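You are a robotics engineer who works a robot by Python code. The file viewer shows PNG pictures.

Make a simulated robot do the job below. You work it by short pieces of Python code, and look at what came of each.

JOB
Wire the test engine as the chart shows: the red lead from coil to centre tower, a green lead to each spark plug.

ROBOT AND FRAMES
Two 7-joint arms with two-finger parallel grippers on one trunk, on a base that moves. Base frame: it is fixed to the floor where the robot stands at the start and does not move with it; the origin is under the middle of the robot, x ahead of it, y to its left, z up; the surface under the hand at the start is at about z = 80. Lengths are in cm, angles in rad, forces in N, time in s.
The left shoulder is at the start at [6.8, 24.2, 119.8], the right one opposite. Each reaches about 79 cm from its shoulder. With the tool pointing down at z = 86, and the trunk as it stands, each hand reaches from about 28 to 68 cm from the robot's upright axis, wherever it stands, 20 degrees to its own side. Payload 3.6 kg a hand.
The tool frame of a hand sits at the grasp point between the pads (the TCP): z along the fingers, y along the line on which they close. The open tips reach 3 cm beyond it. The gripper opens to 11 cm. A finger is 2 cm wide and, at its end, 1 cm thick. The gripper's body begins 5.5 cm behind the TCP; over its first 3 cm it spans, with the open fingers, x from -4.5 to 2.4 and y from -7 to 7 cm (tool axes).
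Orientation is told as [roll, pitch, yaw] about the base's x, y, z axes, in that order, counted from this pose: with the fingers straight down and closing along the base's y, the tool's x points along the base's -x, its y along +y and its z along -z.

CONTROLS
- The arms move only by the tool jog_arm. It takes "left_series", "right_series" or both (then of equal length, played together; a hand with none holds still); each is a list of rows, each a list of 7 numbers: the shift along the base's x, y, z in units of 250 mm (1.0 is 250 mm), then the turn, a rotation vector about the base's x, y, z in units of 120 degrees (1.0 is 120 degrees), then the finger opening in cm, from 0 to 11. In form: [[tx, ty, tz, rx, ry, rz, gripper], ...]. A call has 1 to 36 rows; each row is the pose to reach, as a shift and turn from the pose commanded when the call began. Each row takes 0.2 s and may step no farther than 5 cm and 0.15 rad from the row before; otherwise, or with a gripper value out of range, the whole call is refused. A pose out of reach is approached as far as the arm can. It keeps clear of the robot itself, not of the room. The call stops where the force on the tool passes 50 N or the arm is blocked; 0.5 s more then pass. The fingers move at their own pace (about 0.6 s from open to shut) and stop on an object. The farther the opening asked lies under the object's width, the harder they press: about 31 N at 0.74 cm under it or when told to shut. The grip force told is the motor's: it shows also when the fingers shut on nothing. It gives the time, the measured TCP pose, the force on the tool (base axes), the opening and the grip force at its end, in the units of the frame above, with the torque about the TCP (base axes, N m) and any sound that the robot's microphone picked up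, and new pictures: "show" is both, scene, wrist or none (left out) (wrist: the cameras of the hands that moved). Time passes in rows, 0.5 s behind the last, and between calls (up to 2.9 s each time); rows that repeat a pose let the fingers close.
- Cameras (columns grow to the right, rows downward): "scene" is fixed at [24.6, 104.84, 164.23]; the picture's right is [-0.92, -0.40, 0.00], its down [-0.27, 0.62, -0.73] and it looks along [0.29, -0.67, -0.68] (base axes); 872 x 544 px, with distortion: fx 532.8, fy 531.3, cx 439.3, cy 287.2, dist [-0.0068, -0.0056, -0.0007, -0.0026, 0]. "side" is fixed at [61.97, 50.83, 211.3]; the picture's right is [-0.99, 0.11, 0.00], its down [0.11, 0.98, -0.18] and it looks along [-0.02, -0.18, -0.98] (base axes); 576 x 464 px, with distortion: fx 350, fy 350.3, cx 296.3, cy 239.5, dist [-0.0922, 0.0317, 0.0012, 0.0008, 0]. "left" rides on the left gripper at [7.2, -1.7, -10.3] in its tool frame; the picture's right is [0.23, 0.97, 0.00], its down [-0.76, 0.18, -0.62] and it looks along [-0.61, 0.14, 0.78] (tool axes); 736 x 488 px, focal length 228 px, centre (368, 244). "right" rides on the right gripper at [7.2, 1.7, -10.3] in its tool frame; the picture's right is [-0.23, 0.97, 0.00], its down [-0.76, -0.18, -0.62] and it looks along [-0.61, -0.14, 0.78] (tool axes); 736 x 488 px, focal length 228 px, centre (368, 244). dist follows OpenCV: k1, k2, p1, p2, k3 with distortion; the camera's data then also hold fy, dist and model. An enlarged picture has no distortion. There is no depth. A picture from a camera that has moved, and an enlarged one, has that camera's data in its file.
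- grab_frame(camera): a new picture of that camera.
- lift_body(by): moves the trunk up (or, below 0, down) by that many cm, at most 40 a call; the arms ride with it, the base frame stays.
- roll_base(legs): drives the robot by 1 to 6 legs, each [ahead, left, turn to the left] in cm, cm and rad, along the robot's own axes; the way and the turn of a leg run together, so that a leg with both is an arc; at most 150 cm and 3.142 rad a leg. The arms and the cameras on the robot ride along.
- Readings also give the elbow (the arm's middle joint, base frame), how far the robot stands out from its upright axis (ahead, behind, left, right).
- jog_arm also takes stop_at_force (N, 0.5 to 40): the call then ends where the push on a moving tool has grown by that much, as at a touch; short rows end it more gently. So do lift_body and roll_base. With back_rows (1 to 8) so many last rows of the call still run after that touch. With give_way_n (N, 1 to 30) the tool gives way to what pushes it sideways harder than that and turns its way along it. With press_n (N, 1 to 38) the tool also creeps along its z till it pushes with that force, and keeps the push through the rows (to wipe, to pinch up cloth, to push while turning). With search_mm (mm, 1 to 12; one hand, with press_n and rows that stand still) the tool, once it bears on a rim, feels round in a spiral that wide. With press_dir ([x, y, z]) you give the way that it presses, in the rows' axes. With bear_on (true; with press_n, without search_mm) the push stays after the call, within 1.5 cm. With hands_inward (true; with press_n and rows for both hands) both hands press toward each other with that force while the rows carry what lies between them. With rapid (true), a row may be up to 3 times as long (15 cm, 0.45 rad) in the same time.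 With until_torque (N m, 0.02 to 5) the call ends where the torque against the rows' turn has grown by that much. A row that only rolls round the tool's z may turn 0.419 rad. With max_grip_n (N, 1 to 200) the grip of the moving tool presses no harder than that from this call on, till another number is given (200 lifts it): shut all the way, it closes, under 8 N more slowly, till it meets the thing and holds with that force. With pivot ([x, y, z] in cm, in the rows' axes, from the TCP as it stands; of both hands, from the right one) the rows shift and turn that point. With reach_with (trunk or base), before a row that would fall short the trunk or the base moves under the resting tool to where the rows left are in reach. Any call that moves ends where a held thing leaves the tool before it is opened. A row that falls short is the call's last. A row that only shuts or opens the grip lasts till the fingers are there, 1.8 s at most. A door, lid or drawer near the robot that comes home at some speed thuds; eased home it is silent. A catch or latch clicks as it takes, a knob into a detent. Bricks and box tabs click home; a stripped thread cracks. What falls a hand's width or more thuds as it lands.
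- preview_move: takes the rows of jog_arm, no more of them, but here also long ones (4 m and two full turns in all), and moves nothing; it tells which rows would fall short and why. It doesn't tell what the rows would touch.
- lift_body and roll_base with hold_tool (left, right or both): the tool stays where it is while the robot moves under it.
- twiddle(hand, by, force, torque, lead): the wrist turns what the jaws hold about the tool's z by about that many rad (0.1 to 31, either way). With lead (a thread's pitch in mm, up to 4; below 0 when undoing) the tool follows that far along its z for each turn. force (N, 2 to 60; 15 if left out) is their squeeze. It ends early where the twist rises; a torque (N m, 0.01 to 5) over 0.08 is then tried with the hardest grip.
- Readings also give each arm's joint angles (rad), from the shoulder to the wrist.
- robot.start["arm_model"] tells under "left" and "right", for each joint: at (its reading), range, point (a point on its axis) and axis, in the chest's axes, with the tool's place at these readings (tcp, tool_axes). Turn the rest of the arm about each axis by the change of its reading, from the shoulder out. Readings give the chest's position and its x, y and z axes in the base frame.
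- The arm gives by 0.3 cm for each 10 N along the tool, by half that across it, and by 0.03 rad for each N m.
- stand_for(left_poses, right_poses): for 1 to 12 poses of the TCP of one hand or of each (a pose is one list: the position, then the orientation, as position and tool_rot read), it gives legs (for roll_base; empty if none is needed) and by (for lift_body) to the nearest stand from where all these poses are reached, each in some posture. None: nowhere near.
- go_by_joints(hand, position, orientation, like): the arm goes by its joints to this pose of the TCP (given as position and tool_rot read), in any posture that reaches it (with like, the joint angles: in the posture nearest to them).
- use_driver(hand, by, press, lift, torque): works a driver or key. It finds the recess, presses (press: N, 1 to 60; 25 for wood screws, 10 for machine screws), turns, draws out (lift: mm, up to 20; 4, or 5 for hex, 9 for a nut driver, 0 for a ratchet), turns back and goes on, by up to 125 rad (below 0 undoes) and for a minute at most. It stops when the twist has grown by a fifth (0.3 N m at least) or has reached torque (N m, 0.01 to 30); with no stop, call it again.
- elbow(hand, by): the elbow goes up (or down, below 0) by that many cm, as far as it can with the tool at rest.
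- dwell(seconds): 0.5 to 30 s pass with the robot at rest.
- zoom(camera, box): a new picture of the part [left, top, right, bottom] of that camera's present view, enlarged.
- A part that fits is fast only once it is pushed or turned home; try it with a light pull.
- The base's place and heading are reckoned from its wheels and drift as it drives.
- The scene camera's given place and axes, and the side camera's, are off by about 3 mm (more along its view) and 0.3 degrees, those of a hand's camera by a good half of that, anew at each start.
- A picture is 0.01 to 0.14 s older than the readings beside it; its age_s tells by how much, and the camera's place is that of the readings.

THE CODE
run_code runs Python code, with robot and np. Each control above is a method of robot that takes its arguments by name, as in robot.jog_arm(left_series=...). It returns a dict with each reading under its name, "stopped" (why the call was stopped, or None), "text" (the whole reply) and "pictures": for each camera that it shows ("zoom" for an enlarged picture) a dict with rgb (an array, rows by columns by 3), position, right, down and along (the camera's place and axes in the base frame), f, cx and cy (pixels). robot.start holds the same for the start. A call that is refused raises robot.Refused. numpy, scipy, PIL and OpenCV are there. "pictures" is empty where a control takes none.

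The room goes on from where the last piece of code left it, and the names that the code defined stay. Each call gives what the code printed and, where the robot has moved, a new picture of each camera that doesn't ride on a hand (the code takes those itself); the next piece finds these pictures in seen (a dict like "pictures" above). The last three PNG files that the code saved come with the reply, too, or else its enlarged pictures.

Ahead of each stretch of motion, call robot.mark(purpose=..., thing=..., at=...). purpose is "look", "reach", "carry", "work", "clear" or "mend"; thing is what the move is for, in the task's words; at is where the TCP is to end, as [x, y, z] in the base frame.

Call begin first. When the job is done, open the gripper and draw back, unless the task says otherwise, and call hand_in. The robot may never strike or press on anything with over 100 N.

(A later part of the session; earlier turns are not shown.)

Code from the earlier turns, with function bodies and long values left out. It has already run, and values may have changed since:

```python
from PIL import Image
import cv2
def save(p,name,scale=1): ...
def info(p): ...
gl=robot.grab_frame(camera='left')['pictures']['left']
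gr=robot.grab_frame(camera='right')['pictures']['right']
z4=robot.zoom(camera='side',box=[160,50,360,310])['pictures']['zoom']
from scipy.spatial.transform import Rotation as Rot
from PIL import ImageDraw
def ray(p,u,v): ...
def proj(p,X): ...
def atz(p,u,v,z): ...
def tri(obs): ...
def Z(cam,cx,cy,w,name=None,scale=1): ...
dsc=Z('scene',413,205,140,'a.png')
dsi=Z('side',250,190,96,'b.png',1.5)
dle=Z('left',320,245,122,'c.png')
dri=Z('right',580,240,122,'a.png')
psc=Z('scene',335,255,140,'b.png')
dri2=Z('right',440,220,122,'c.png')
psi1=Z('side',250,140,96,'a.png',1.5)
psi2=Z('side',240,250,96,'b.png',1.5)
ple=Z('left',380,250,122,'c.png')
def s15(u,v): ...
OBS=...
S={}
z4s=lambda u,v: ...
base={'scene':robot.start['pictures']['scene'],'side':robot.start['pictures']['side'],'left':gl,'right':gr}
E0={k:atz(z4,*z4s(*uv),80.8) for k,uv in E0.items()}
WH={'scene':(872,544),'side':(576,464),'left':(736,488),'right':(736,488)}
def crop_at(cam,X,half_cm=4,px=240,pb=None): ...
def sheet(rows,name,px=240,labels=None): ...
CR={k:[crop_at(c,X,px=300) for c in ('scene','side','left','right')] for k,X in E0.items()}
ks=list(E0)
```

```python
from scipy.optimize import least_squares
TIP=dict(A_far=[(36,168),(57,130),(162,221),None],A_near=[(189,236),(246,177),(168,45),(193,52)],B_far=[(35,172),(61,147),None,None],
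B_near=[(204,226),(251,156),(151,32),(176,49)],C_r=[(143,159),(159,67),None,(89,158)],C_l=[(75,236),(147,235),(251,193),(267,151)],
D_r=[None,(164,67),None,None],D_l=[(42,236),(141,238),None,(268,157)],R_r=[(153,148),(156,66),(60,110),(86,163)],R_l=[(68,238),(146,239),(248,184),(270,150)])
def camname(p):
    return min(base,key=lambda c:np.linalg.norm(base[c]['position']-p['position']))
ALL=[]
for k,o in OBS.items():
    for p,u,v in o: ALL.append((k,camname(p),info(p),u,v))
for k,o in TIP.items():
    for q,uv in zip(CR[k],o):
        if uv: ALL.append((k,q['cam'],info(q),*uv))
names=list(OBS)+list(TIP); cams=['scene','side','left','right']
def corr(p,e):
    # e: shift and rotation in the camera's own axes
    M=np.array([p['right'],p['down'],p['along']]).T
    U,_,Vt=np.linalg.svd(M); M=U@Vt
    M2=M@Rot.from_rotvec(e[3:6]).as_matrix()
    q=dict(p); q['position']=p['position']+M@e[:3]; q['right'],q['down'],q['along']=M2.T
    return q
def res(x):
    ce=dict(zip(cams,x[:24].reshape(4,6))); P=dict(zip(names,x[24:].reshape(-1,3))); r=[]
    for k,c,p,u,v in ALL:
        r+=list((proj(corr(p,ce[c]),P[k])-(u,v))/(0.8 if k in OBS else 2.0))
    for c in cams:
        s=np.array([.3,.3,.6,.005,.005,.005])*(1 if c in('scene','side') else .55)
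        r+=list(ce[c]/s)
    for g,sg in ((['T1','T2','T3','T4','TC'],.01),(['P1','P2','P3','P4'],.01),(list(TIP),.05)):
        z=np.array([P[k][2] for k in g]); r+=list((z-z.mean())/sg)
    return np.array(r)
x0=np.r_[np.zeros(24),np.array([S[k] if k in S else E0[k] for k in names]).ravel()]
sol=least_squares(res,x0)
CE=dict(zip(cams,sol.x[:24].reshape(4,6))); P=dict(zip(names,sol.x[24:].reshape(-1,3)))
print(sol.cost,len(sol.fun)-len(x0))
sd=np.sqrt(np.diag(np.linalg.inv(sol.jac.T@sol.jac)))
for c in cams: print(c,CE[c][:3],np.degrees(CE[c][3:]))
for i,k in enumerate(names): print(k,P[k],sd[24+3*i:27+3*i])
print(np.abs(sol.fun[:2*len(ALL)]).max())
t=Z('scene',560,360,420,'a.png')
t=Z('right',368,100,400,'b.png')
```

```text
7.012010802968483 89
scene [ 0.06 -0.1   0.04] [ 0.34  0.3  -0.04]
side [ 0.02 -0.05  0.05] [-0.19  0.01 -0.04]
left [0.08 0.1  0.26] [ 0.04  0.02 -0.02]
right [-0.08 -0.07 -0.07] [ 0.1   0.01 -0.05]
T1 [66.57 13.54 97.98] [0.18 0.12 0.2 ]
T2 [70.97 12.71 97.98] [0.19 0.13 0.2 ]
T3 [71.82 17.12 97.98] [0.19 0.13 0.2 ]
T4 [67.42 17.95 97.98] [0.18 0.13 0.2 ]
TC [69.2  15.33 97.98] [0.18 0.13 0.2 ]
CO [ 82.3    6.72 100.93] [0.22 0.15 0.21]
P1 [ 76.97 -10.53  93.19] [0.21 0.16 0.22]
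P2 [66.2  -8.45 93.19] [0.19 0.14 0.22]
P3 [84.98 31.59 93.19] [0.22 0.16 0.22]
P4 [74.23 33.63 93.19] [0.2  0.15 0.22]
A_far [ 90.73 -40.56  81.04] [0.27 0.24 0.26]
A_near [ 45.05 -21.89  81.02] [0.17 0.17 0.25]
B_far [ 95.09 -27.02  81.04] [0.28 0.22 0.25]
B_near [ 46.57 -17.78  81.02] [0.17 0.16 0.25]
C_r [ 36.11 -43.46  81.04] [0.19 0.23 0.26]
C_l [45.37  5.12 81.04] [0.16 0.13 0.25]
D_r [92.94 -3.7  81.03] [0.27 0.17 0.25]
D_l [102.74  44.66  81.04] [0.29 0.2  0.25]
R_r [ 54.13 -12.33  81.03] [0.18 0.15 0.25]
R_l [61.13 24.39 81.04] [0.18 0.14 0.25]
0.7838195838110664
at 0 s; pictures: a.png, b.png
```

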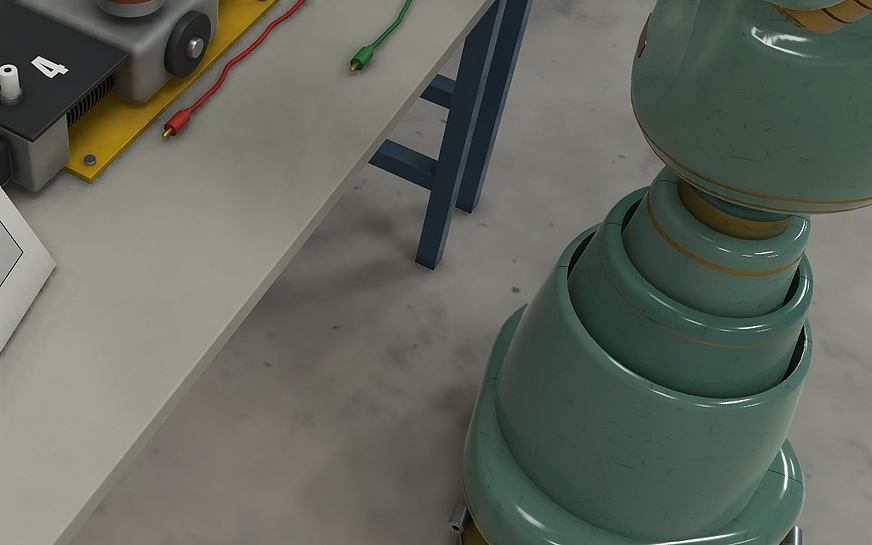

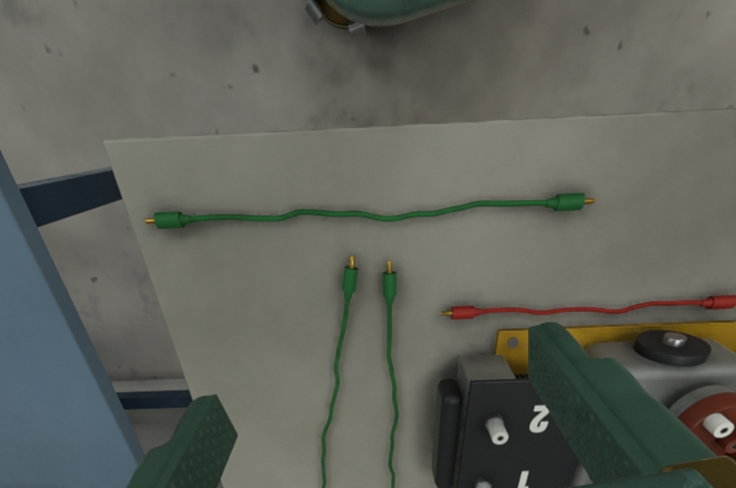

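```python
def C(p,c=None):
    return corr(p,CE[c or p.get('cam') or camname(p)])
sideC=C(base['side']); sceneC=C(base['scene']); z4C=C(z4)
ang=np.arctan2(*(P['P1']-P['P2']+P['P3']-P['P4'])[[1,0]]); print(np.degrees(ang))
U=np.array([np.cos(ang),np.sin(ang),0]); V=np.array([-np.sin(ang),np.cos(ang),0]); EZ=np.array([0,0,1.])
uv=lambda X:np.array([np.dot(X,U),np.dot(X,V),X[2]])
xy=lambda u,v,z=0:u*U+v*V+z*EZ
for k in names: print(k,uv(P[k]))
for n,px in dict(far_r=(193,58),far_l=(142,428),near_l=(328,444),near_mid=(341,240)).items(): print(n,uv(atz(sideC,*px,80.1)))
print('near_r',uv(atz(C(t),105,141,80.1)))
print('leg',uv(atz(sceneC,559,357,0)))
for n,(a,b) in dict(ch_tr=((291,239),(239,290)),ch_tl=((101,429),(256,436)),ch_br=((377,356),(290,287))).items():
    X,r=tri([(sceneC,*a),(sideC,*b)]); print(n,uv(X),r)
for n,o in dict(deck_near_l=[(C(psc),625,530),(C(psi2),*s15(711,495)),(C(ple),617,222)],deck_far_r=[(C(dsc),473,20),(C(psi1),*s15(216,279))],deck_far_mid=[(C(psc),454,68),(C(psi2),*s15(201,56))],bolt=[(C(dsc),833,406),(C(dsi),*s15(747,93)),(C(dri2),408,41)]).items():
    X,r=tri(o); print(n,uv(X),r)
R0=np.diag([-1.,1,-1])
def rpy(R): return Rot.from_matrix(R@R0.T).as_euler('xyz')
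def Rof(r): return Rot.from_euler('xyz',r).as_matrix()@R0
for x in (60,70,80,90,100,110):
    print(x,robot.stand_for(left_poses=[[x,24,84,0,0,0]])['text'])
```

```text
-10.824093235695894
T1 [62.84 25.8  97.98]
T2 [67.32 25.82 97.98]
T3 [67.33 30.3  97.98]
T4 [62.85 30.29 97.98]
TC [65.09 28.05 97.98]
CO [ 79.57  22.06 100.93]
P1 [77.58  4.11 93.19]
P2 [66.61  4.13 93.19]
P3 [77.53 46.99 93.19]
P4 [66.59 46.97 93.19]
A_far [ 96.74 -22.8   81.04]
A_near [ 48.36 -13.04  81.02]
B_far [98.47 -8.68 81.04]
B_near [49.08 -8.72 81.02]
C_r [ 43.63 -35.9   81.04]
C_l [43.61 13.55 81.04]
D_r [91.98 13.82 81.03]
D_l [92.53 63.16 81.04]
R_r [55.48 -1.95 81.03]
R_l [55.46 35.44 81.04]
far_r [103.84 -38.07  80.1 ]
far_l [103.3  111.21  80.1 ]
near_l [ 36.32 110.71  80.1 ]
near_mid [36.02 37.27 80.1 ]
near_r [ 36.32 -37.95  80.1 ]
leg [ 41.5 -33.8   0. ]
ch_tr [ 68.53  59.5  106.39] [0.02, 0.02]
ch_tl [ 59.87 100.39 106.09] [0.04, 0.04]
ch_br [53.94 56.42 80.99] [0.06, 0.06]
deck_near_l [60.94 50.36 89.14] [0.02, 0.06, 0.07]
deck_far_r [83.17  0.73 89.23] [0.02, 0.02]
deck_far_mid [83.2  34.07 89.16] [0.01, 0.01]
bolt [59.65  7.55 81.57] [0.03, 0.06, 0.04]
60 legs: []
by: -20.0
70 legs: [[7.5, 0.0, 0.0]]
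by: -20.0
80 legs: [[22.5, 7.5, 0.0]]
by: -10.0
90 legs: [[22.5, 7.5, 0.0], [0.0, 0.0, -0.524]]
by: -10.0
100 legs: [[30.0, 15.0, 0.0], [0.0, 0.0, -1.047]]
by: 0.0
110 legs: [[30.0, 30.0, 0.0], [0.0, 0.0, -1.571]]
by: -10.0
at 0 s; pictures: scene, side
```

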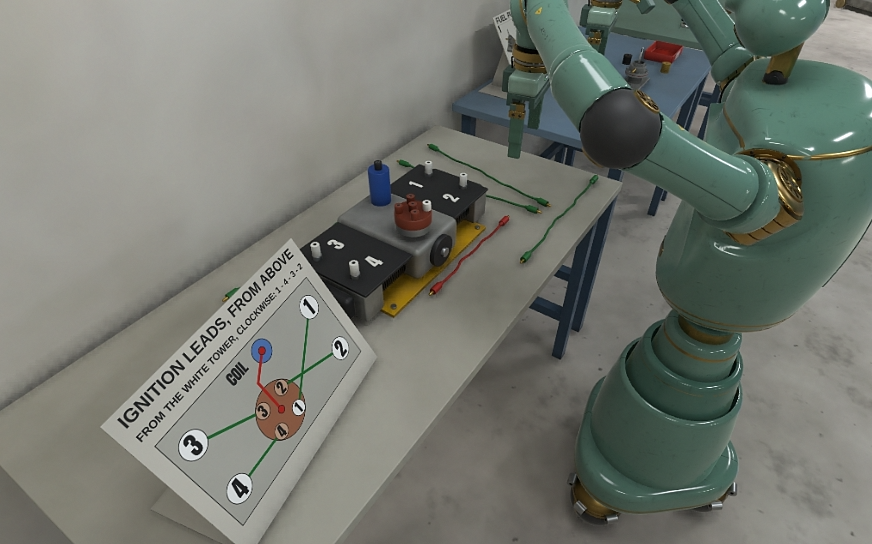

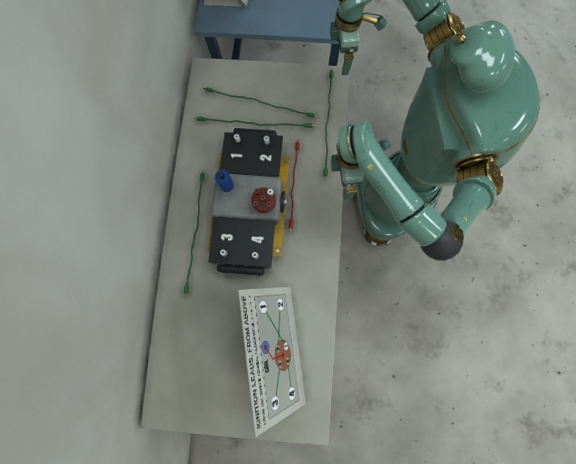

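```python
st=robot.start
def row_to(hand,X,R,g,s=None):
    s=s or st
    p0=np.array(s[hand+'_position']); Ra=Rof(s[hand+'_tool_rot'])
    return list((np.array(X)-p0)/25)+list(Rot.from_matrix(R@Ra.T).as_rotvec()/np.radians(120))+[g]
for x in (60,64,66,68,70,72,75,80):
    r=robot.preview_move(left_series=[row_to('left',[x,24,84],R0,11)]); print(x,r['text'])
print(r.keys())
```

```text
60 every row is in reach
64 every row is in reach
66 left hand would fall short: row 1 (row 1: the arm is stretched; short by 1.6 cm and 0.0 rad; the last pose is in reach with the trunk moved by -10.0 cm; with reach_with the robot looks for a place from which the rows are in reach)
68 left hand would fall short: row 1 (row 1: the arm is stretched; short by 4.2 cm and 0.0 rad; the last pose is in reach with the trunk moved by -15.0 cm; with reach_with the robot looks for a place from which the rows are in reach)
70 left hand would fall short: row 1 (row 1: the arm is stretched; short by 7.0 cm and 0.0 rad; the last pose is in reach with the trunk moved by -20.0 cm; with reach_with the robot looks for a place from which the rows are in reach)
72 left hand would fall short: row 1 (row 1: the arm is stretched; short by 9.6 cm and 0.0 rad; the last pose is in reach with the trunk moved by -25.0 cm; with reach_with the robot looks for a place from which the rows are in reach)
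75 left hand would fall short: row 1 (row 1: the arm is stretched; short by 13.3 cm and 0.0 rad; the last pose is in reach with the trunk moved by -20.0 cm; with reach_with the robot looks for a place from which the rows are in reach)
80 left hand would fall short: row 1 (row 1: the arm is stretched; short by 19.4 cm and 0.0 rad; no clear posture reaches the last pose from here; it does with the base 10.0 cm ahead and 0.0 to the left and the trunk moved by -30.0; with reach_with the robot looks for a place from which the rows are in reach)
dict_keys(['stopped', 'text', 'left hand would fall short', 'pictures'])
at 0 s; pictures: scene, side
```

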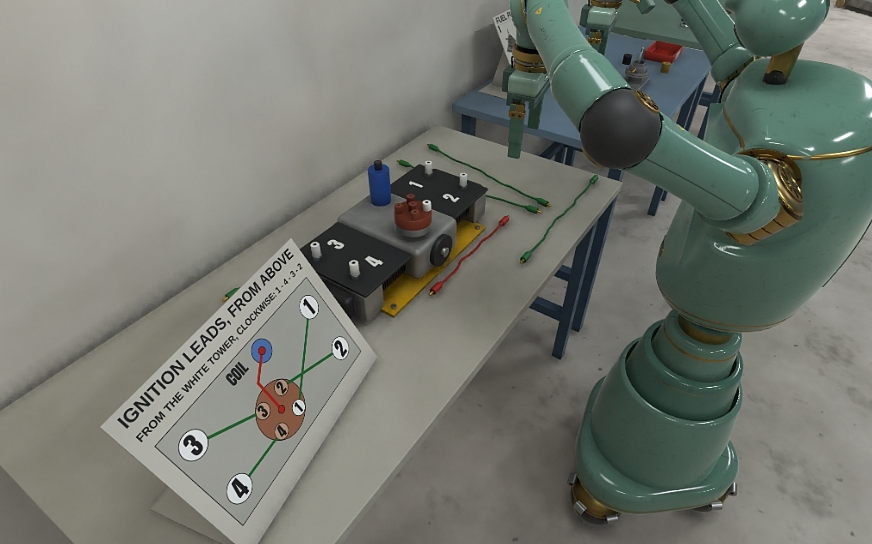

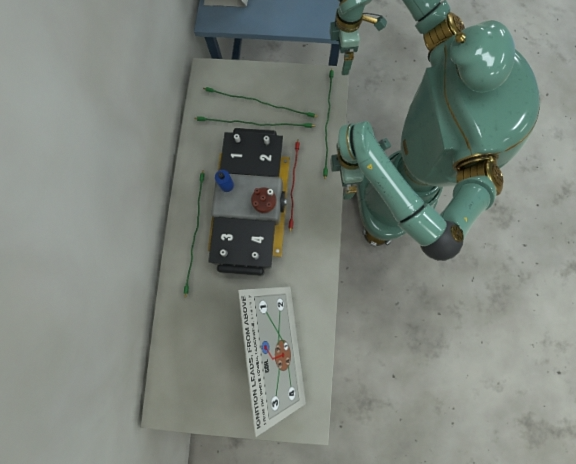

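```python
def aty(p,u,v,y):
    o,d=ray(p,u,v); return o+d*(y-o[1])/d[1]
tz=Z('scene',700,300,560,'a.png',1.3)
ts=Z('side',450,140,280,'b.png',2)
for px in [(690,195),(668,225),(660,250),(657,272),(662,295),(675,312),(660,322),(645,335),(630,345),(612,372),(598,400),(590,430),(577,440)]:
    print(px,aty(sceneC,*px,0),aty(sceneC,*px,8))
for px in [(403,145),(408,115),(420,85)]:
    print(px,[atz(sideC,*px,z) for z in (85,95,105)])
```

```text
(690, 195) [ 13.92   0.   105.48] [ 14.74   8.   109.97]
(668, 225) [15.96  0.   97.4 ] [ 16.62   8.   102.51]
(660, 250) [15.76  0.   90.62] [16.43  8.   96.24]
(657, 272) [14.74  0.   84.47] [15.49  8.   90.57]
(662, 295) [11.9   0.   78.24] [12.87  8.   84.81]
(675, 312) [ 7.75  0.   74.18] [ 9.04  8.   81.07]
(660, 322) [10.02  0.   69.78] [11.14  8.   76.99]
(645, 335) [12.16  0.   64.1 ] [13.11  8.   71.75]
(630, 345) [14.7  0.  59.1] [15.46  8.   67.13]
(612, 372) [16.66  0.   46.82] [17.27  8.   55.8 ]
(598, 400) [17.71 -0.   33.02] [18.24  8.   43.05]
(590, 430) [17.    0.   17.34] [17.58  8.   28.56]
(577, 440) [19.77  0.    9.69] [20.13  8.   21.49]
(403, 145) [array([13.7 , -3.96, 85.  ]), array([17.53,  0.37, 95.  ]), array([ 21.35,   4.71, 105.  ])]
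(408, 115) [array([  9.32, -16.57,  85.  ]), array([ 13.49, -11.24,  95.  ]), array([ 17.65,  -5.9 , 105.  ])]
(420, 85) [array([  1.75, -29.58,  85.  ]), array([  6.52, -23.22,  95.  ]), array([ 11.29, -16.85, 105.  ])]
at 0 s; pictures: a.png, b.png
```

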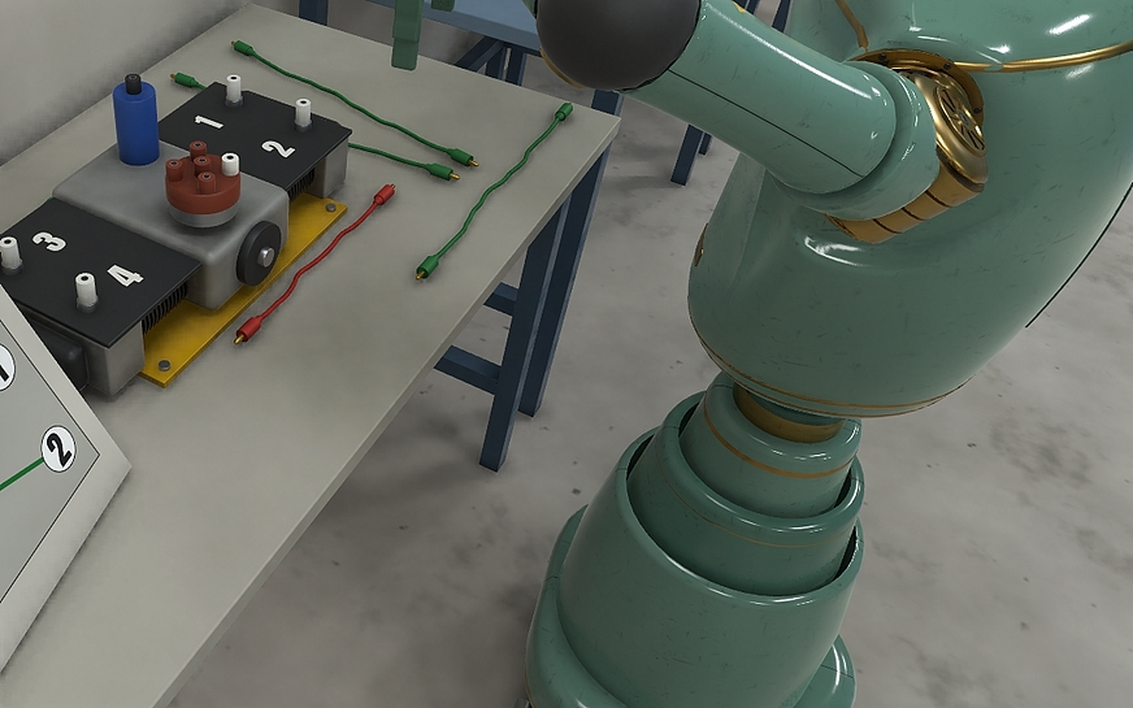

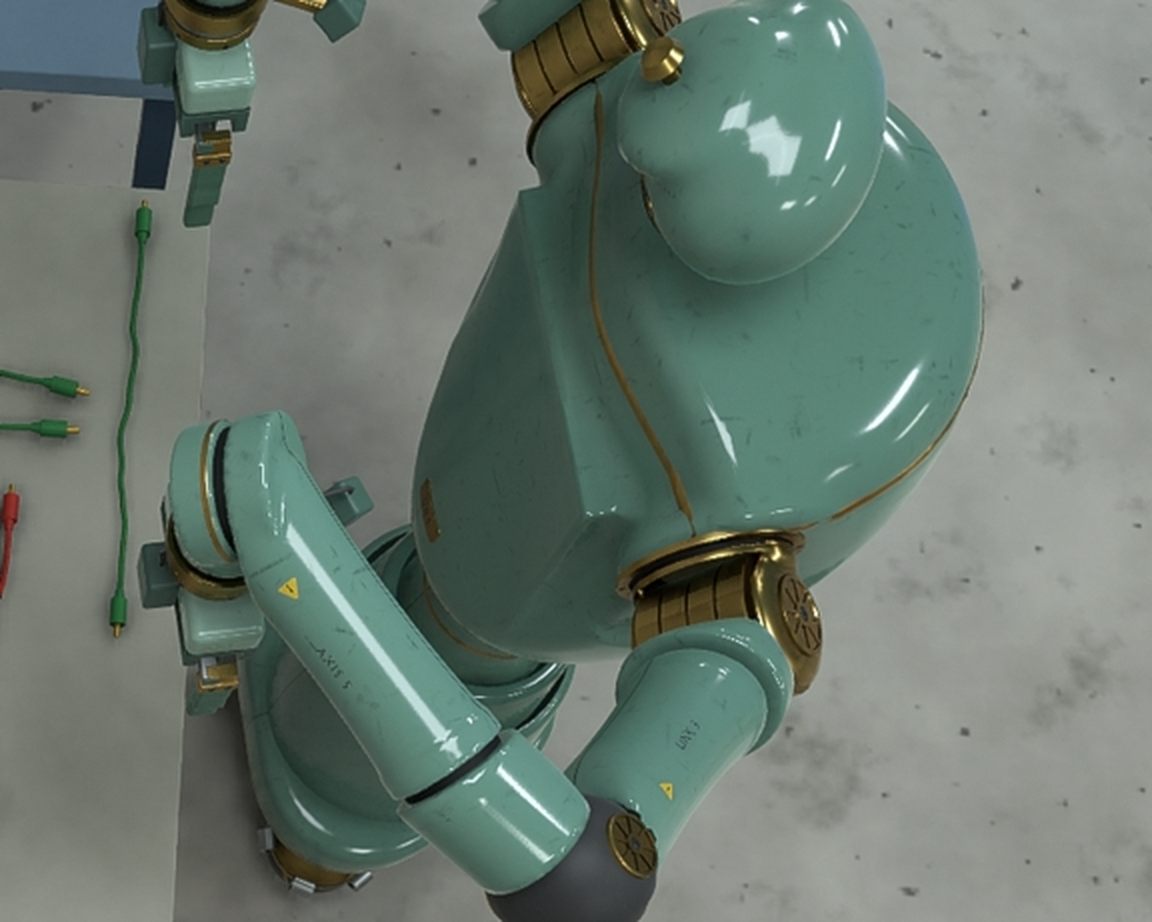

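```python
h1=Z('scene',535,85,260,'a.png',1.3)
h2=Z('side',365,165,130,'b.png',2)
h3=Z('left',350,260,520,'c.png',1.6)
def intool(p,hand,s):
    R=Rof(s[hand+'_tool_rot']); t=np.array(s[hand+'_position'])
    q=dict(p); q['position']=R.T@(p['position']-t)
    for k in('right','down','along'): q[k]=R.T@p[k]
    return q
glT=intool(gl,'left',st); print(info(glT))
def atx(p,u,v,x):
    o,d=ray(p,u,v); return o+d*(x-o[0])/d[0]
for px in [(277,376),(190,470),(868,548),(805,455),(200,485),(865,560),(0,690),(985,730)]:
    print(px,atx(glT,*s15(*px),2.4),atx(glT,*s15(*px),1.5))
for px in [(418,262),(418,302),(392,258)]: print(px,aty(glT,*s15(*px),-5.5))
for px in [(678,318),(660,350),(693,320)]: print(px,aty(glT,*s15(*px),5.5))
```

```text
{'position': array([  7.25,  -1.86, -10.33]), 'right': array([0.23, 0.97, 0.  ]), 'down': array([-0.76,  0.18, -0.62]), 'along': array([-0.61,  0.14,  0.78]), 'f': 227.8, 'cx': 368.0, 'cy': 244.0, 'age_s': 0.038}
(277, 376) [ 2.4  -5.67 -5.78] [ 1.5  -6.37 -4.93]
(190, 470) [ 2.4  -5.62 -7.67] [ 1.5  -6.32 -7.18]
(868, 548) [ 2.4   5.   -7.62] [ 1.5   6.28 -7.12]
(805, 455) [ 2.4   5.05 -5.63] [ 1.5   6.33 -4.76]
(200, 485) [ 2.4  -5.37 -7.86] [ 1.5  -6.02 -7.4 ]
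(865, 560) [ 2.4   4.75 -7.84] [ 1.5   5.98 -7.38]
(0, 690) [ 2.4  -5.48 -9.79] [ 1.5  -6.15 -9.69]
(985, 730) [ 2.4   4.85 -9.84] [ 1.5   6.1  -9.74]
(418, 262) [ 1.51 -5.5   1.67]
(418, 302) [-0.11 -5.5   1.6 ]
(392, 258) [ 2.6  -5.5  -0.72]
(678, 318) [0.79 5.5  3.12]
(660, 350) [-1.11  5.5   3.21]
(693, 320) [1.41 5.5  1.94]
at 0 s; pictures: a.png, b.png, c.png
```

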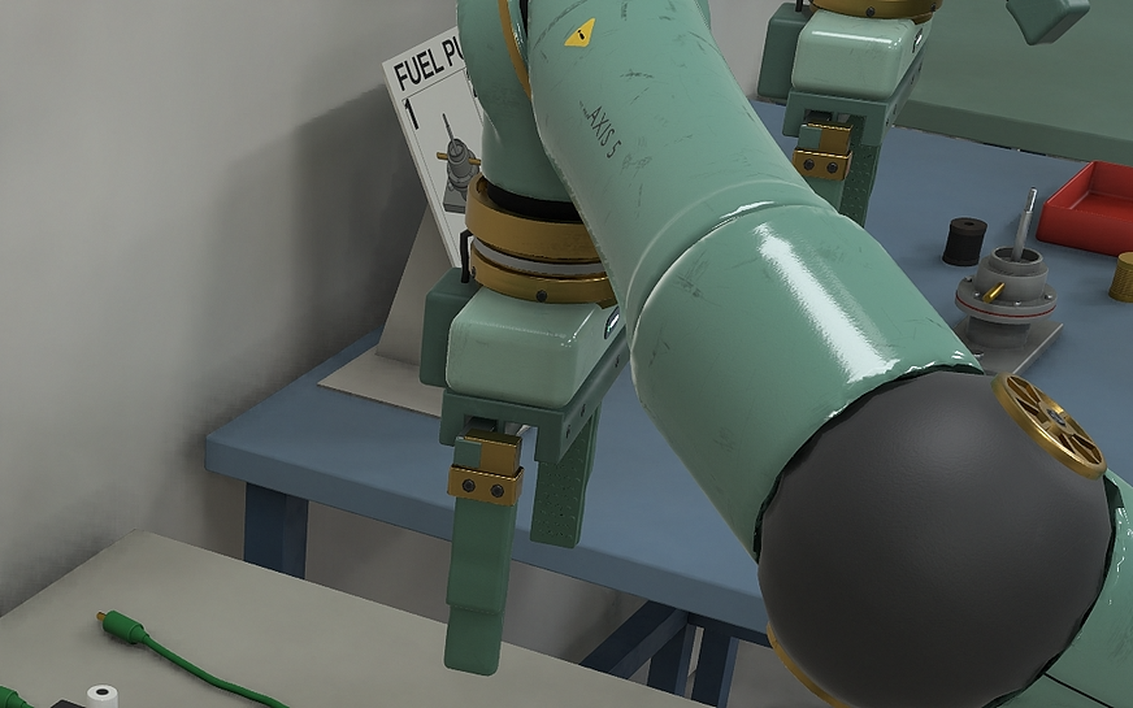

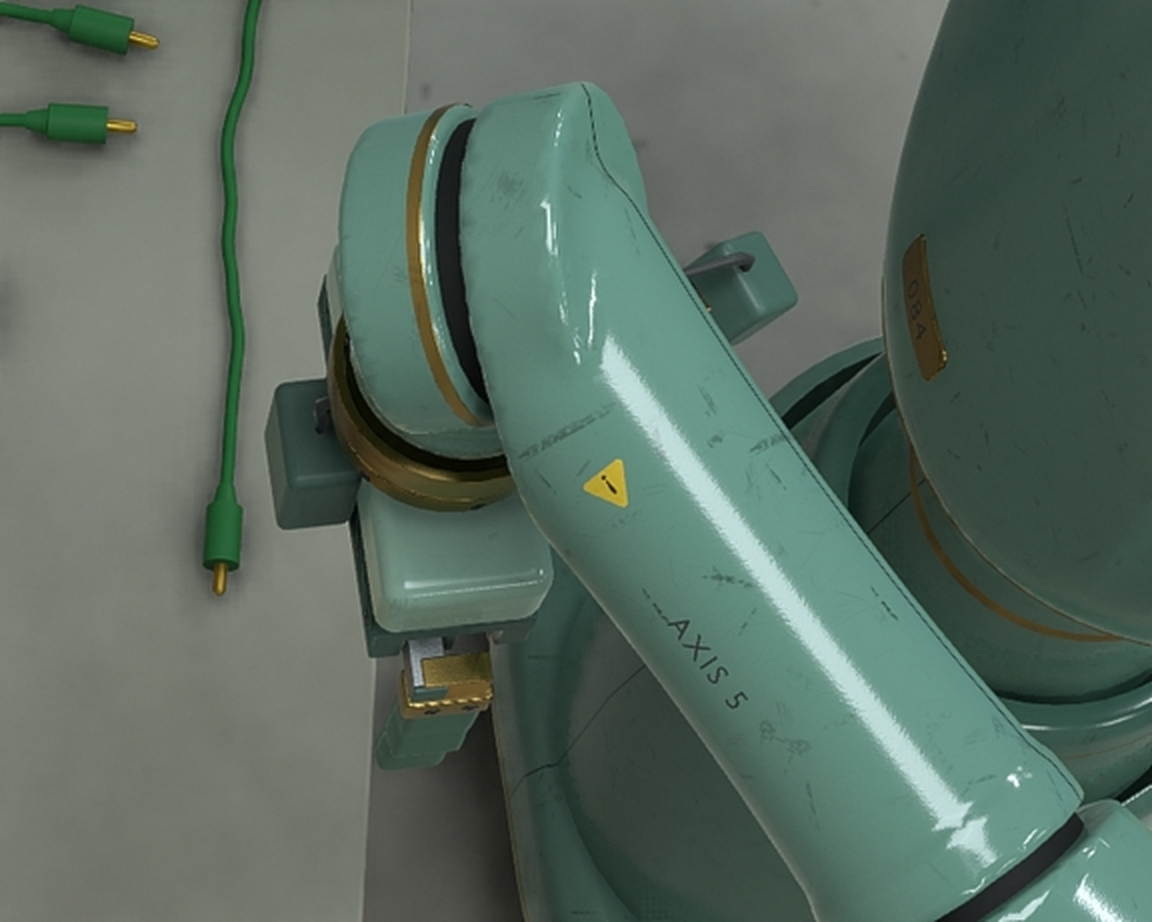

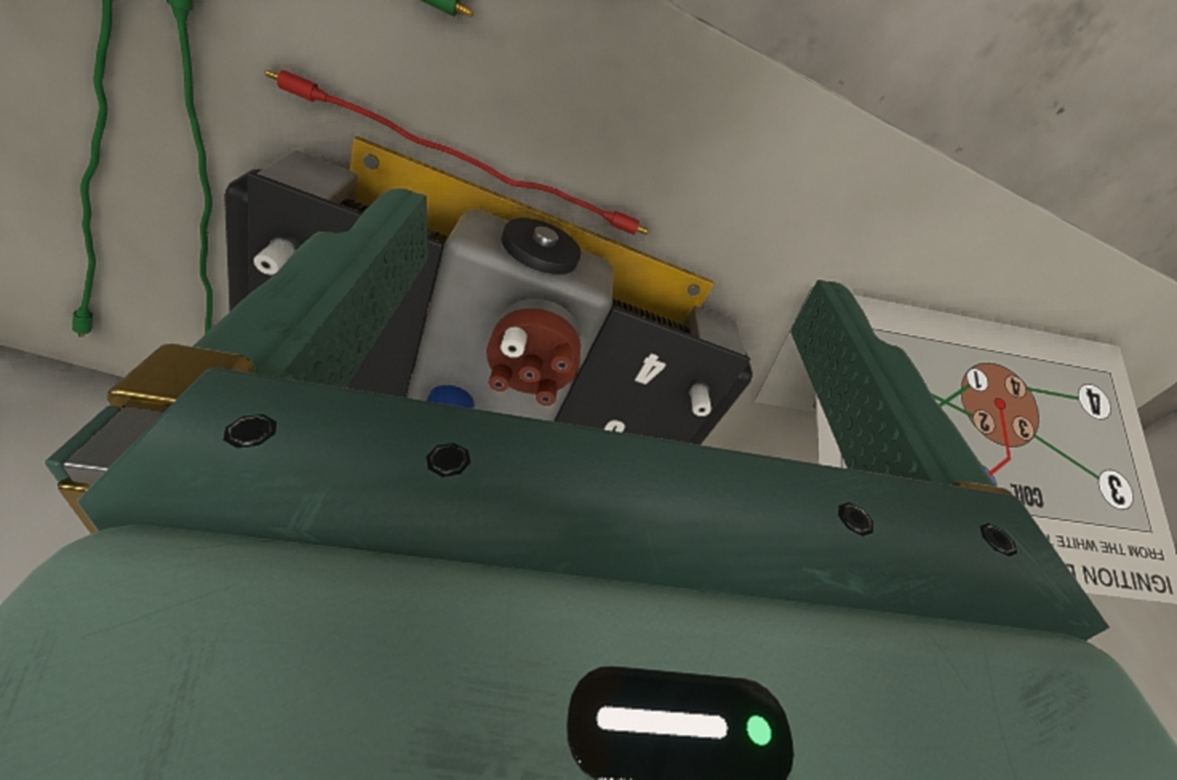

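```python
AM={h:{k:np.array(v) for k,v in st['arm_model'][h].items()} for h in ('left','right')}
for h in AM:
    AM[h]['axis']=AM[h]['axis']/np.linalg.norm(AM[h]['axis'],axis=1)[:,None]
    Uu,_,Vt=np.linalg.svd(AM[h]['tool_axes'].T); AM[h]['Rt']=Uu@Vt
def rod(a,t):
    K=np.array([[0,-a[2],a[1]],[a[2],0,-a[0]],[-a[1],a[0],0]]); return np.eye(3)+np.sin(t)*K+(1-np.cos(t))*K@K
def fk(h,q,ch):
    m=AM[h]; t,R=ch[0].copy(),ch[1].copy(); pts=[];ax=[]
    for i in range(7):
        pts.append(t+R@m['point'][i]); ax.append(R@m['axis'][i])
        Ri=rod(m['axis'][i],q[i]-m['at'][i]); t=t+R@(m['point'][i]-Ri@m['point'][i]); R=R@Ri
    return t+R@m['tcp'],R@m['Rt'],np.array(pts),np.array(ax)
def chest(s): return np.array(s['chest position']),np.array(s['chest axes']).T
ch0=chest(st)
for h in AM: print(fk(h,st[h+'_joint angles'],ch0)[:2],st[h+'_position'])
def chest_at(u,v,thd):
    Rz=rod(EZ,ang+np.radians(thd)); return xy(u,v)+Rz@ch0[0],Rz@ch0[1]
def lg(R):
    w=np.array([R[2,1]-R[1,2],R[0,2]-R[2,0],R[1,0]-R[0,1]])/2; s=np.linalg.norm(w); c=(np.trace(R)-1)/2
    return w if s<1e-9 else w/s*np.arctan2(s,c)
def ik(h,q,ch,X,R,it=30,k=0.03):
    q=np.array(q,float); lo,hi=AM[h]['range'].T
    for i in range(it):
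        p,Rr,pts,ax=fk(h,q,ch)
        e=np.r_[(X-p)/20,lg(R@Rr.T)]
        J=np.r_[np.cross(ax,p-pts).T/20,ax.T]
        g=k*(np.exp(-(q-lo)/.3)-np.exp(-(hi-q)/.3))*(i<it-8)
        free=np.ones(7)
        for _ in range(3):
            Jf=J*free; Ji=Jf.T@np.linalg.inv(Jf@Jf.T+1e-3*np.eye(6))
            dq=Ji@e+(np.eye(7)-Ji@Jf)@(g*free)
            bad=((q+dq<lo)|(q+dq>hi))&(free>0)
            if not bad.any(): break
            free[bad]=0
        q=np.clip(q+dq*min(1,.3/(np.abs(dq).max()+1e-9)),lo,hi)
    p,Rr,pts,ax=fk(h,q,ch)
    return q,np.linalg.norm(X-p)+20*np.linalg.norm(lg(R@Rr.T)),pts
def dirv(d): return np.cos(np.radians(d))*U+np.sin(np.radians(d))*V
TAU=np.radians(45)
def Rfrom(pin,up,tau=None):
    tau=TAU if tau is None else tau
    z=np.sin(tau)*pin-np.cos(tau)*up; x=np.cos(tau)*pin+np.sin(tau)*up
    return np.array([x,np.cross(z,x),z]).T
Rg=lambda pd,tau=None:Rfrom(dirv(pd),EZ,tau)
Ri=lambda wd,tau=None:Rfrom(-EZ,dirv(wd),tau)
BC=np.array([-0.23,0,2.83])  # boot centre in the tool frame
def G(u,v,pd): R=Rg(pd); return xy(u,v,81)-R@BC,R
def I(k,wd): R=Ri(wd); return P[k]+1.43*EZ-R@BC,R
def up(ps,d): return ps[0]+d*EZ,ps[1]
def simpath(h,q,ch,a,b,n=12,long=False):
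    w=Rot.from_matrix(b[1]@a[1].T).as_rotvec()
    if long: w=w*(1-2*np.pi/np.linalg.norm(w))
    worst=0
    for s in np.linspace(0,1,n+1)[1:]:
        q,e,pts=ik(h,q,ch,a[0]+(b[0]-a[0])*s,Rot.from_rotvec(w*s).as_matrix()@a[1],it=16); worst=max(worst,e)
    return q,worst,pts
def allik(h,ch,ps,n=30,seed=0):
    rg=np.random.default_rng(seed); lo,hi=AM[h]['range'].T; out=[]
    for i in range(n):
        q=rg.uniform(lo,hi); q[:4]=AM[h]['at'][:4]+rg.normal(0,.5,4); q=np.clip(q,lo,hi)
        q,e,pts=ik(h,q,ch,*ps,it=40,k=0.0)
        if e<.1: out.append((q,uv(pts[3])))
    return sorted(out,key=lambda o:(np.sign(o[0][5]),o[1][2]))
ch=chest_at(17.5,31,-55)
for n,ps in dict(Dl=G(92.5,60.5,90),P3_200=I('P3',200),P3_30=I('P3',30),Dr=G(92,16.5,270),T3=I('T3',250)).items():
    print(n)
    for q,el in allik('left',ch,ps,14): print('  ',q,el)
```

```text
(array([ 44.83,  18.74, 122.54]), array([[-1., -0.,  0.],
       [-0.,  1., -0.],
       [-0., -0., -1.]])) [44.89, 18.8, 122.51]
(array([ 40.  , -18.85, 123.49]), array([[-1.,  0.,  0.],
       [ 0.,  1.,  0.],
       [-0.,  0., -1.]])) [40.12, -18.83, 123.41]
Dl
   [ 1.29  0.58  2.07  0.89 -2.06 -0.99 -1.43] [ 69.54  32.25 108.52]
   [ 0.88  1.36 -1.47  0.89  1.67 -1.6  -0.4 ] [ 69.45  51.04 113.12]
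   [ 1.55  1.28 -2.53  0.89  1.96 -1.36 -0.45] [ 71.06  47.88 115.87]
   [ 1.23  1.35 -1.99  0.89 -2.23  1.5   1.86] [ 70.19  49.87 114.45]
   [ 1.45  1.31 -2.34  0.89 -2.06  1.41  1.9 ] [ 70.73  48.73 115.36]
P3_200
P3_30
   [ 1.78  1.8  -1.97  1.18 -1.7   2.27  0.  ] [ 64.01  60.72 118.41]
Dr
   [ 0.88  1.14 -1.13  0.92  2.65 -0.92  1.94] [ 70.02  45.64 109.33]
   [ 0.89  1.14 -1.15  0.92 -0.96  0.91 -1.69] [ 70.06  45.62 109.44]
   [ 1.35  1.14 -1.98  0.92 -0.32  0.81 -1.94] [ 71.57  43.48 113.43]
T3
   [ 2.05  1.08 -2.16  2.22 -2.7   2.75 -1.04] [ 72.21  41.12 123.89]
   [ 2.31  0.95 -2.49  2.22 -2.28  2.31 -0.72] [ 71.16  39.09 128.97]
at 0 s; pictures: none, as the robot has not moved
```

```python
def rodv(a,t):
    K=np.array([[0,-a[2],a[1]],[a[2],0,-a[0]],[-a[1],a[0],0]]); t=np.asarray(t)[...,None,None]
    return np.eye(3)+np.sin(t)*K+(1-np.cos(t))*(K@K)
def sub1(a,p,q):
    p=p-(p@a)[...,None]*a; q=q-(q@a)[...,None]*a
    return np.arctan2(np.cross(p,q)@a,(p*q).sum(-1))
def dec3(a1,a2,a3,R,sg):
    q=R@a3; c=a1@a2; d1=q@a1; d2=a2@a3
    al=(c*d2-d1)/(c*c-1); be=(c*d1-d2)/(c*c-1); n=np.cross(a1,a2)
    g2=(1-al**2-be**2-2*al*be*c)/(n@n); ok=g2>=0
    z=al[:,None]*a1+be[:,None]*a2+sg*np.sqrt(np.maximum(g2,0))[:,None]*n
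    t2=sub1(a2,np.broadcast_to(a3,z.shape),z); t1=sub1(a1,z,q)
    R3=np.swapaxes(rodv(a1,t1)@rodv(a2,t2),1,2)@R
    t3=sub1(a3,np.broadcast_to(a2,z.shape),R3@a2)
    return np.stack([t1,t2,t3],1),ok
PSI=np.radians(np.arange(-180,180,4.))
for h in AM:
    m=AM[h]; q4=np.linspace(0.0,2.513,600)
    W=m['point'][3]+rodv(m['axis'][3],q4-m['at'][3])@(m['point'][5]-m['point'][3]); d=np.linalg.norm(W-m['point'][1],axis=1); i=d.argmax()
    m['q4']=q4[i:][::-1]; m['d']=d[i:][::-1]; m['wt']=m['Rt'].T@(m['point'][5]-m['tcp']); print(h,q4[i],d[i],d[-1],m['wt'])
def aik(h,ch,X,R):
    m=AM[h]; Xc=ch[1].T@(X-ch[0]); Rc=ch[1].T@R; S_=m['point'][1]; w=Xc+Rc@m['wt']-S_; d=np.linalg.norm(w)
    if d>m['d'][-1] or d<m['d'][0]: return None
    q4=np.interp(d,m['d'],m['q4']); R4=rod(m['axis'][3],q4-m['at'][3])
    w0=m['point'][3]+R4@(m['point'][5]-m['point'][3])-S_; w0/=np.linalg.norm(w0); e0=m['point'][3]-S_; n0=e0-(e0@w0)*w0; n0/=np.linalg.norm(n0)
    w=w/d; zc=ch[1].T@EZ; n1=zc-(zc@w)*w; n1/=np.linalg.norm(n1)
    Rs=rodv(w,PSI*(-1 if h=='left' else 1))@(np.array([w,n1,np.cross(w,n1)]).T@np.array([w0,n0,np.cross(w0,n0)]))
    lo,hi=m['range'].T; mid=(lo+hi)/2
    wrap=lambda q,s:(q+m['at'][s]-mid[s]+np.pi)%(2*np.pi)-np.pi+mid[s]
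    qa=[wrap(dec3(*m['axis'][:3],Rs,sg)[0],slice(0,3)) for sg in(1,-1)]
    qs=np.where((qa[0][:,1]>qa[1][:,1])[:,None],qa[0],qa[1])
    Rw=np.swapaxes(Rs@R4,1,2)@(Rc@m['Rt'].T)
    out=[]
    for sg in(1,-1):
        t,ok=dec3(*m['axis'][4:],Rw,sg); q=np.c_[qs,np.full(len(PSI),q4),wrap(t,slice(4,7))]
        mg=np.where(ok,np.minimum(q-lo,hi-q).min(1),-1); out.append((q,mg))
    if out[0][0][:,5].mean()<out[1][0][:,5].mean(): out=out[::-1]
    Q=np.array([o[0] for o in out]); MG=np.array([o[1] for o in out])
    sw=Q[0,:,5]<Q[1,:,5]; Q[:,sw]=Q[::-1,sw]; MG[:,sw]=MG[::-1,sw]
    el=ch[0]+(S_+Rs@e0)@ch[1].T
    return dict(q=Q,mg=MG,el=el,d=d,w=X+R@m['wt'])
def summ(h,ch,ps,lim=(-10,130)):
    r=aik(h,ch,*ps)
    if r is None: return 'out'
    s='d=%.0f '%r['d']; D=np.degrees(PSI)
    for b in(0,1):
        ok=(r['mg'][b]>.08)&(D>=lim[0])&(D<=lim[1])
        if ok.any():
            i=np.where(ok,r['mg'][b],-1).argmax(); s+=' | %s psi %d..%d(%d) mg %.2f q567 %s'%('+-'[b],D[ok].min(),D[ok].max(),ok.sum()*4,r['mg'][b][i],r['q'][b][i][4:])
    return s
for h in AM: 
    r=aik(h,ch0,np.array(st[h+'_position']),R0); e=np.linalg.norm(r['q']-st[h+'_joint angles'],axis=2); b,i=np.unravel_index(e.argmin(),e.shape); print(h,b,np.degrees(PSI[i]),e.min())
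for h,ch in (('left',chest_at(17.5,31,-45)),('right',chest_at(17.5,50,45))):
    print(h)
    print('Dl',summ(h,ch,G(92.5,60.5,90))); print('Dr',summ(h,ch,G(92,16.5,270)))
    for k in('P3','T3'):
        for w in range(0,360,30): print(k,w,summ(h,ch,I(k,w)))
```

```text
left 0.19298497495826378 60.27743146458829 24.201232166813007 [  0.  -0. -19.]
right 0.19298497495826378 60.281603773310145 24.195571661895286 [ -0.    -0.   -18.99]
left 1 32.0 4.191768392692142
right 0 32.0 3.987798908389524
left
Dl d=58 
Dr d=59 
P3 0 d=55  | + psi -8..52(64) mg 0.25 q567 [-1.08  2.06 -0.53] | - psi -8..16(28) mg 0.22 q567 [-2.65 -2.   -2.46]
P3 30 d=54  | + psi -8..68(80) mg 0.55 q567 [-1.14  1.98  0.01] | - psi -8..28(40) mg 0.37 q567 [-2.45 -1.88 -2.25]
P3 60 d=50  | + psi -8..116(128) mg 0.81 q567 [-1.13  1.67  0.67] | - psi -8..116(64) mg 0.46 q567 [-2.41 -1.53 -2.15]
P3 90 d=44  | + psi -8..128(140) mg 0.57 q567 [-0.64  1.02  1.09] | - psi -8..128(104) mg 0.44 q567 [-2.42 -1.04 -2.14]
P3 120 d=36  | + psi -8..116(128) mg 0.41 q567 [0.04 0.34 1.18] | - psi -8..116(116) mg 0.40 q567 [-2.31 -0.43 -2.29]
P3 150 d=29  | + psi -8..88(80) mg 0.18 q567 [ 1.95  0.93 -0.28] | - psi -8..104(92) mg 0.18 q567 [-0.57 -0.58  2.82]
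P3 180 d=25 
P3 210 d=27  | + psi 16..20(8) mg 0.09 q567 [-2.77  1.21 -0.51] | - psi 68..84(20) mg 0.10 q567 [ 1.26 -1.95  2.9 ]
P3 240 d=33  | + psi 24..59(40) mg 0.35 q567 [-2.39  1.66 -0.82] | - psi 52..72(24) mg 0.21 q567 [ 1.88 -2.35 -2.8 ]
P3 270 d=41  | + psi 24..68(48) mg 0.42 q567 [-2.18  1.95 -0.86] | - psi 32..68(40) mg 0.35 q567 [ 2.24 -2.12 -2.64]
P3 300 d=48  | + psi 16..59(48) mg 0.33 q567 [-1.71  1.9  -0.76] | - psi 20..59(44) mg 0.25 q567 [ 2.62 -2.1  -2.52]
P3 330 d=53  | + psi 4..52(52) mg 0.25 q567 [-1.3   1.96 -0.72]
T3 0 d=46  | + psi 24..72(52) mg 0.42 q567 [-1.07  1.79  0.28]
T3 30 d=42  | + psi 16..80(68) mg 0.72 q567 [-1.07  1.54  0.85] | - psi 16..28(16) mg 0.18 q567 [-2.68 -1.33 -2.1 ]
T3 60 d=36  | + psi 16..104(92) mg 0.46 q567 [-0.36  0.88  0.96] | - psi 16..104(60) mg 0.33 q567 [ 2.54 -1.38 -0.8 ]
T3 90 d=29  | + psi 16..128(116) mg 0.16 q567 [0.87 0.51 0.32] | - psi 16..128(108) mg 0.16 q567 [-2.02 -0.51 -2.56]
T3 120 out
T3 150 out
T3 180 out
T3 210 d=26 
T3 240 d=34  | + psi 56..64(12) mg 0.13 q567 [-2.34  2.29 -0.85] | - psi 56..64(12) mg 0.13 q567 [ 2.47 -2.29 -2.32]
T3 270 d=40  | + psi 56..59(8) mg 0.14 q567 [-2.1   2.33 -0.68] | - psi 56..59(8) mg 0.11 q567 [ 2.74 -2.23 -2.19]
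T3 300 d=45  | + psi 48..59(16) mg 0.17 q567 [-1.76  2.23 -0.43]
T3 330 d=47  | + psi 36..64(32) mg 0.25 q567 [-1.39  2.05 -0.12]
right
Dl d=58 
Dr d=58 
P3 0 d=55  | + psi 12..24(16) mg 0.09 q567 [-0.72  2.01 -0.43] | - psi 12..24(16) mg 0.09 q567 [-2.52 -2.01 -2.24]
P3 30 d=55 
P3 60 d=52 
P3 90 d=47  | + psi 44..48(8) mg 0.11 q567 [-2.04  2.05 -0.87] | - psi 44..48(8) mg 0.11 q567 [ 2.48 -2.05 -2.63]
P3 120 d=39  | + psi 44..59(20) mg 0.18 q567 [-2.37  1.98 -0.96] | - psi 44..59(20) mg 0.18 q567 [ 2.08 -1.98 -2.79]
P3 150 d=32  | + psi 36..56(24) mg 0.22 q567 [-2.59  1.69 -0.94]
P3 180 d=26 
P3 210 d=27  | + psi 12..24(16) mg 0.09 q567 [ 2.58  0.95 -0.56] | - psi 20..92(76) mg 0.09 q567 [ 0.02 -0.9   2.88]
P3 240 d=32  | + psi 4..128(96) mg 0.30 q567 [ 1.78  0.45 -0.22] | - psi 4..128(104) mg 0.30 q567 [-0.87 -0.18  2.63]
P3 270 d=40  | + psi -4..119(128) mg 0.62 q567 [-0.28  0.6   1.23] | - psi -4..119(104) mg 0.46 q567 [ 2.4  -0.9  -0.85]
P3 300 d=47  | + psi -4..76(84) mg 0.95 q567 [-1.05  1.38  1.05] | - psi -4..32(40) mg 0.36 q567 [-2.47 -1.24 -2.07]
P3 330 d=53  | + psi 0..56(60) mg 0.30 q567 [-0.57  1.7   0.14] | - psi 0..32(36) mg 0.29 q567 [-2.55 -1.7  -2.06]
T3 0 d=44  | + psi 0..84(88) mg 0.70 q567 [-1.6   2.16 -0.15] | - psi 0..0(4) mg 0.08 q567 [-2.78 -1.62 -2.75]
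T3 30 d=42  | + psi 12..76(68) mg 0.64 q567 [-1.8   2.19 -0.43]
T3 60 d=37  | + psi 20..72(56) mg 0.48 q567 [-1.96  2.1  -0.58] | - psi 20..64(48) mg 0.27 q567 [ 2.59 -1.78 -2.55]
T3 90 d=30  | + psi 28..72(48) mg 0.20 q567 [-1.95  1.69 -0.55] | - psi 28..72(48) mg 0.20 q567 [ 2.22 -1.69 -2.66]
T3 120 out
T3 150 out
T3 180 out
T3 210 out
T3 240 d=29  | + psi -8..8(20) mg 0.09 q567 [ 0.92  1.13 -0.16] | - psi -8..8(20) mg 0.09 q567 [-1.6  -1.13 -2.69]
T3 270 d=37  | + psi -8..104(116) mg 0.20 q567 [-0.27  0.99  0.7 ] | - psi -8..104(72) mg 0.20 q567 [-2.62 -1.02 -2.15]
T3 300 d=42  | + psi -8..124(136) mg 0.42 q567 [-1.07  1.6   0.7 ] | - psi -8..24(36) mg 0.28 q567 [-2.54 -1.41 -2.31]
T3 330 d=44  | + psi -8..104(116) mg 0.64 q567 [-1.57  2.14  0.28] | - psi -8..16(28) mg 0.23 q567 [-2.59 -1.61 -2.51]
at 0 s; pictures: none, as the robot has not moved
```

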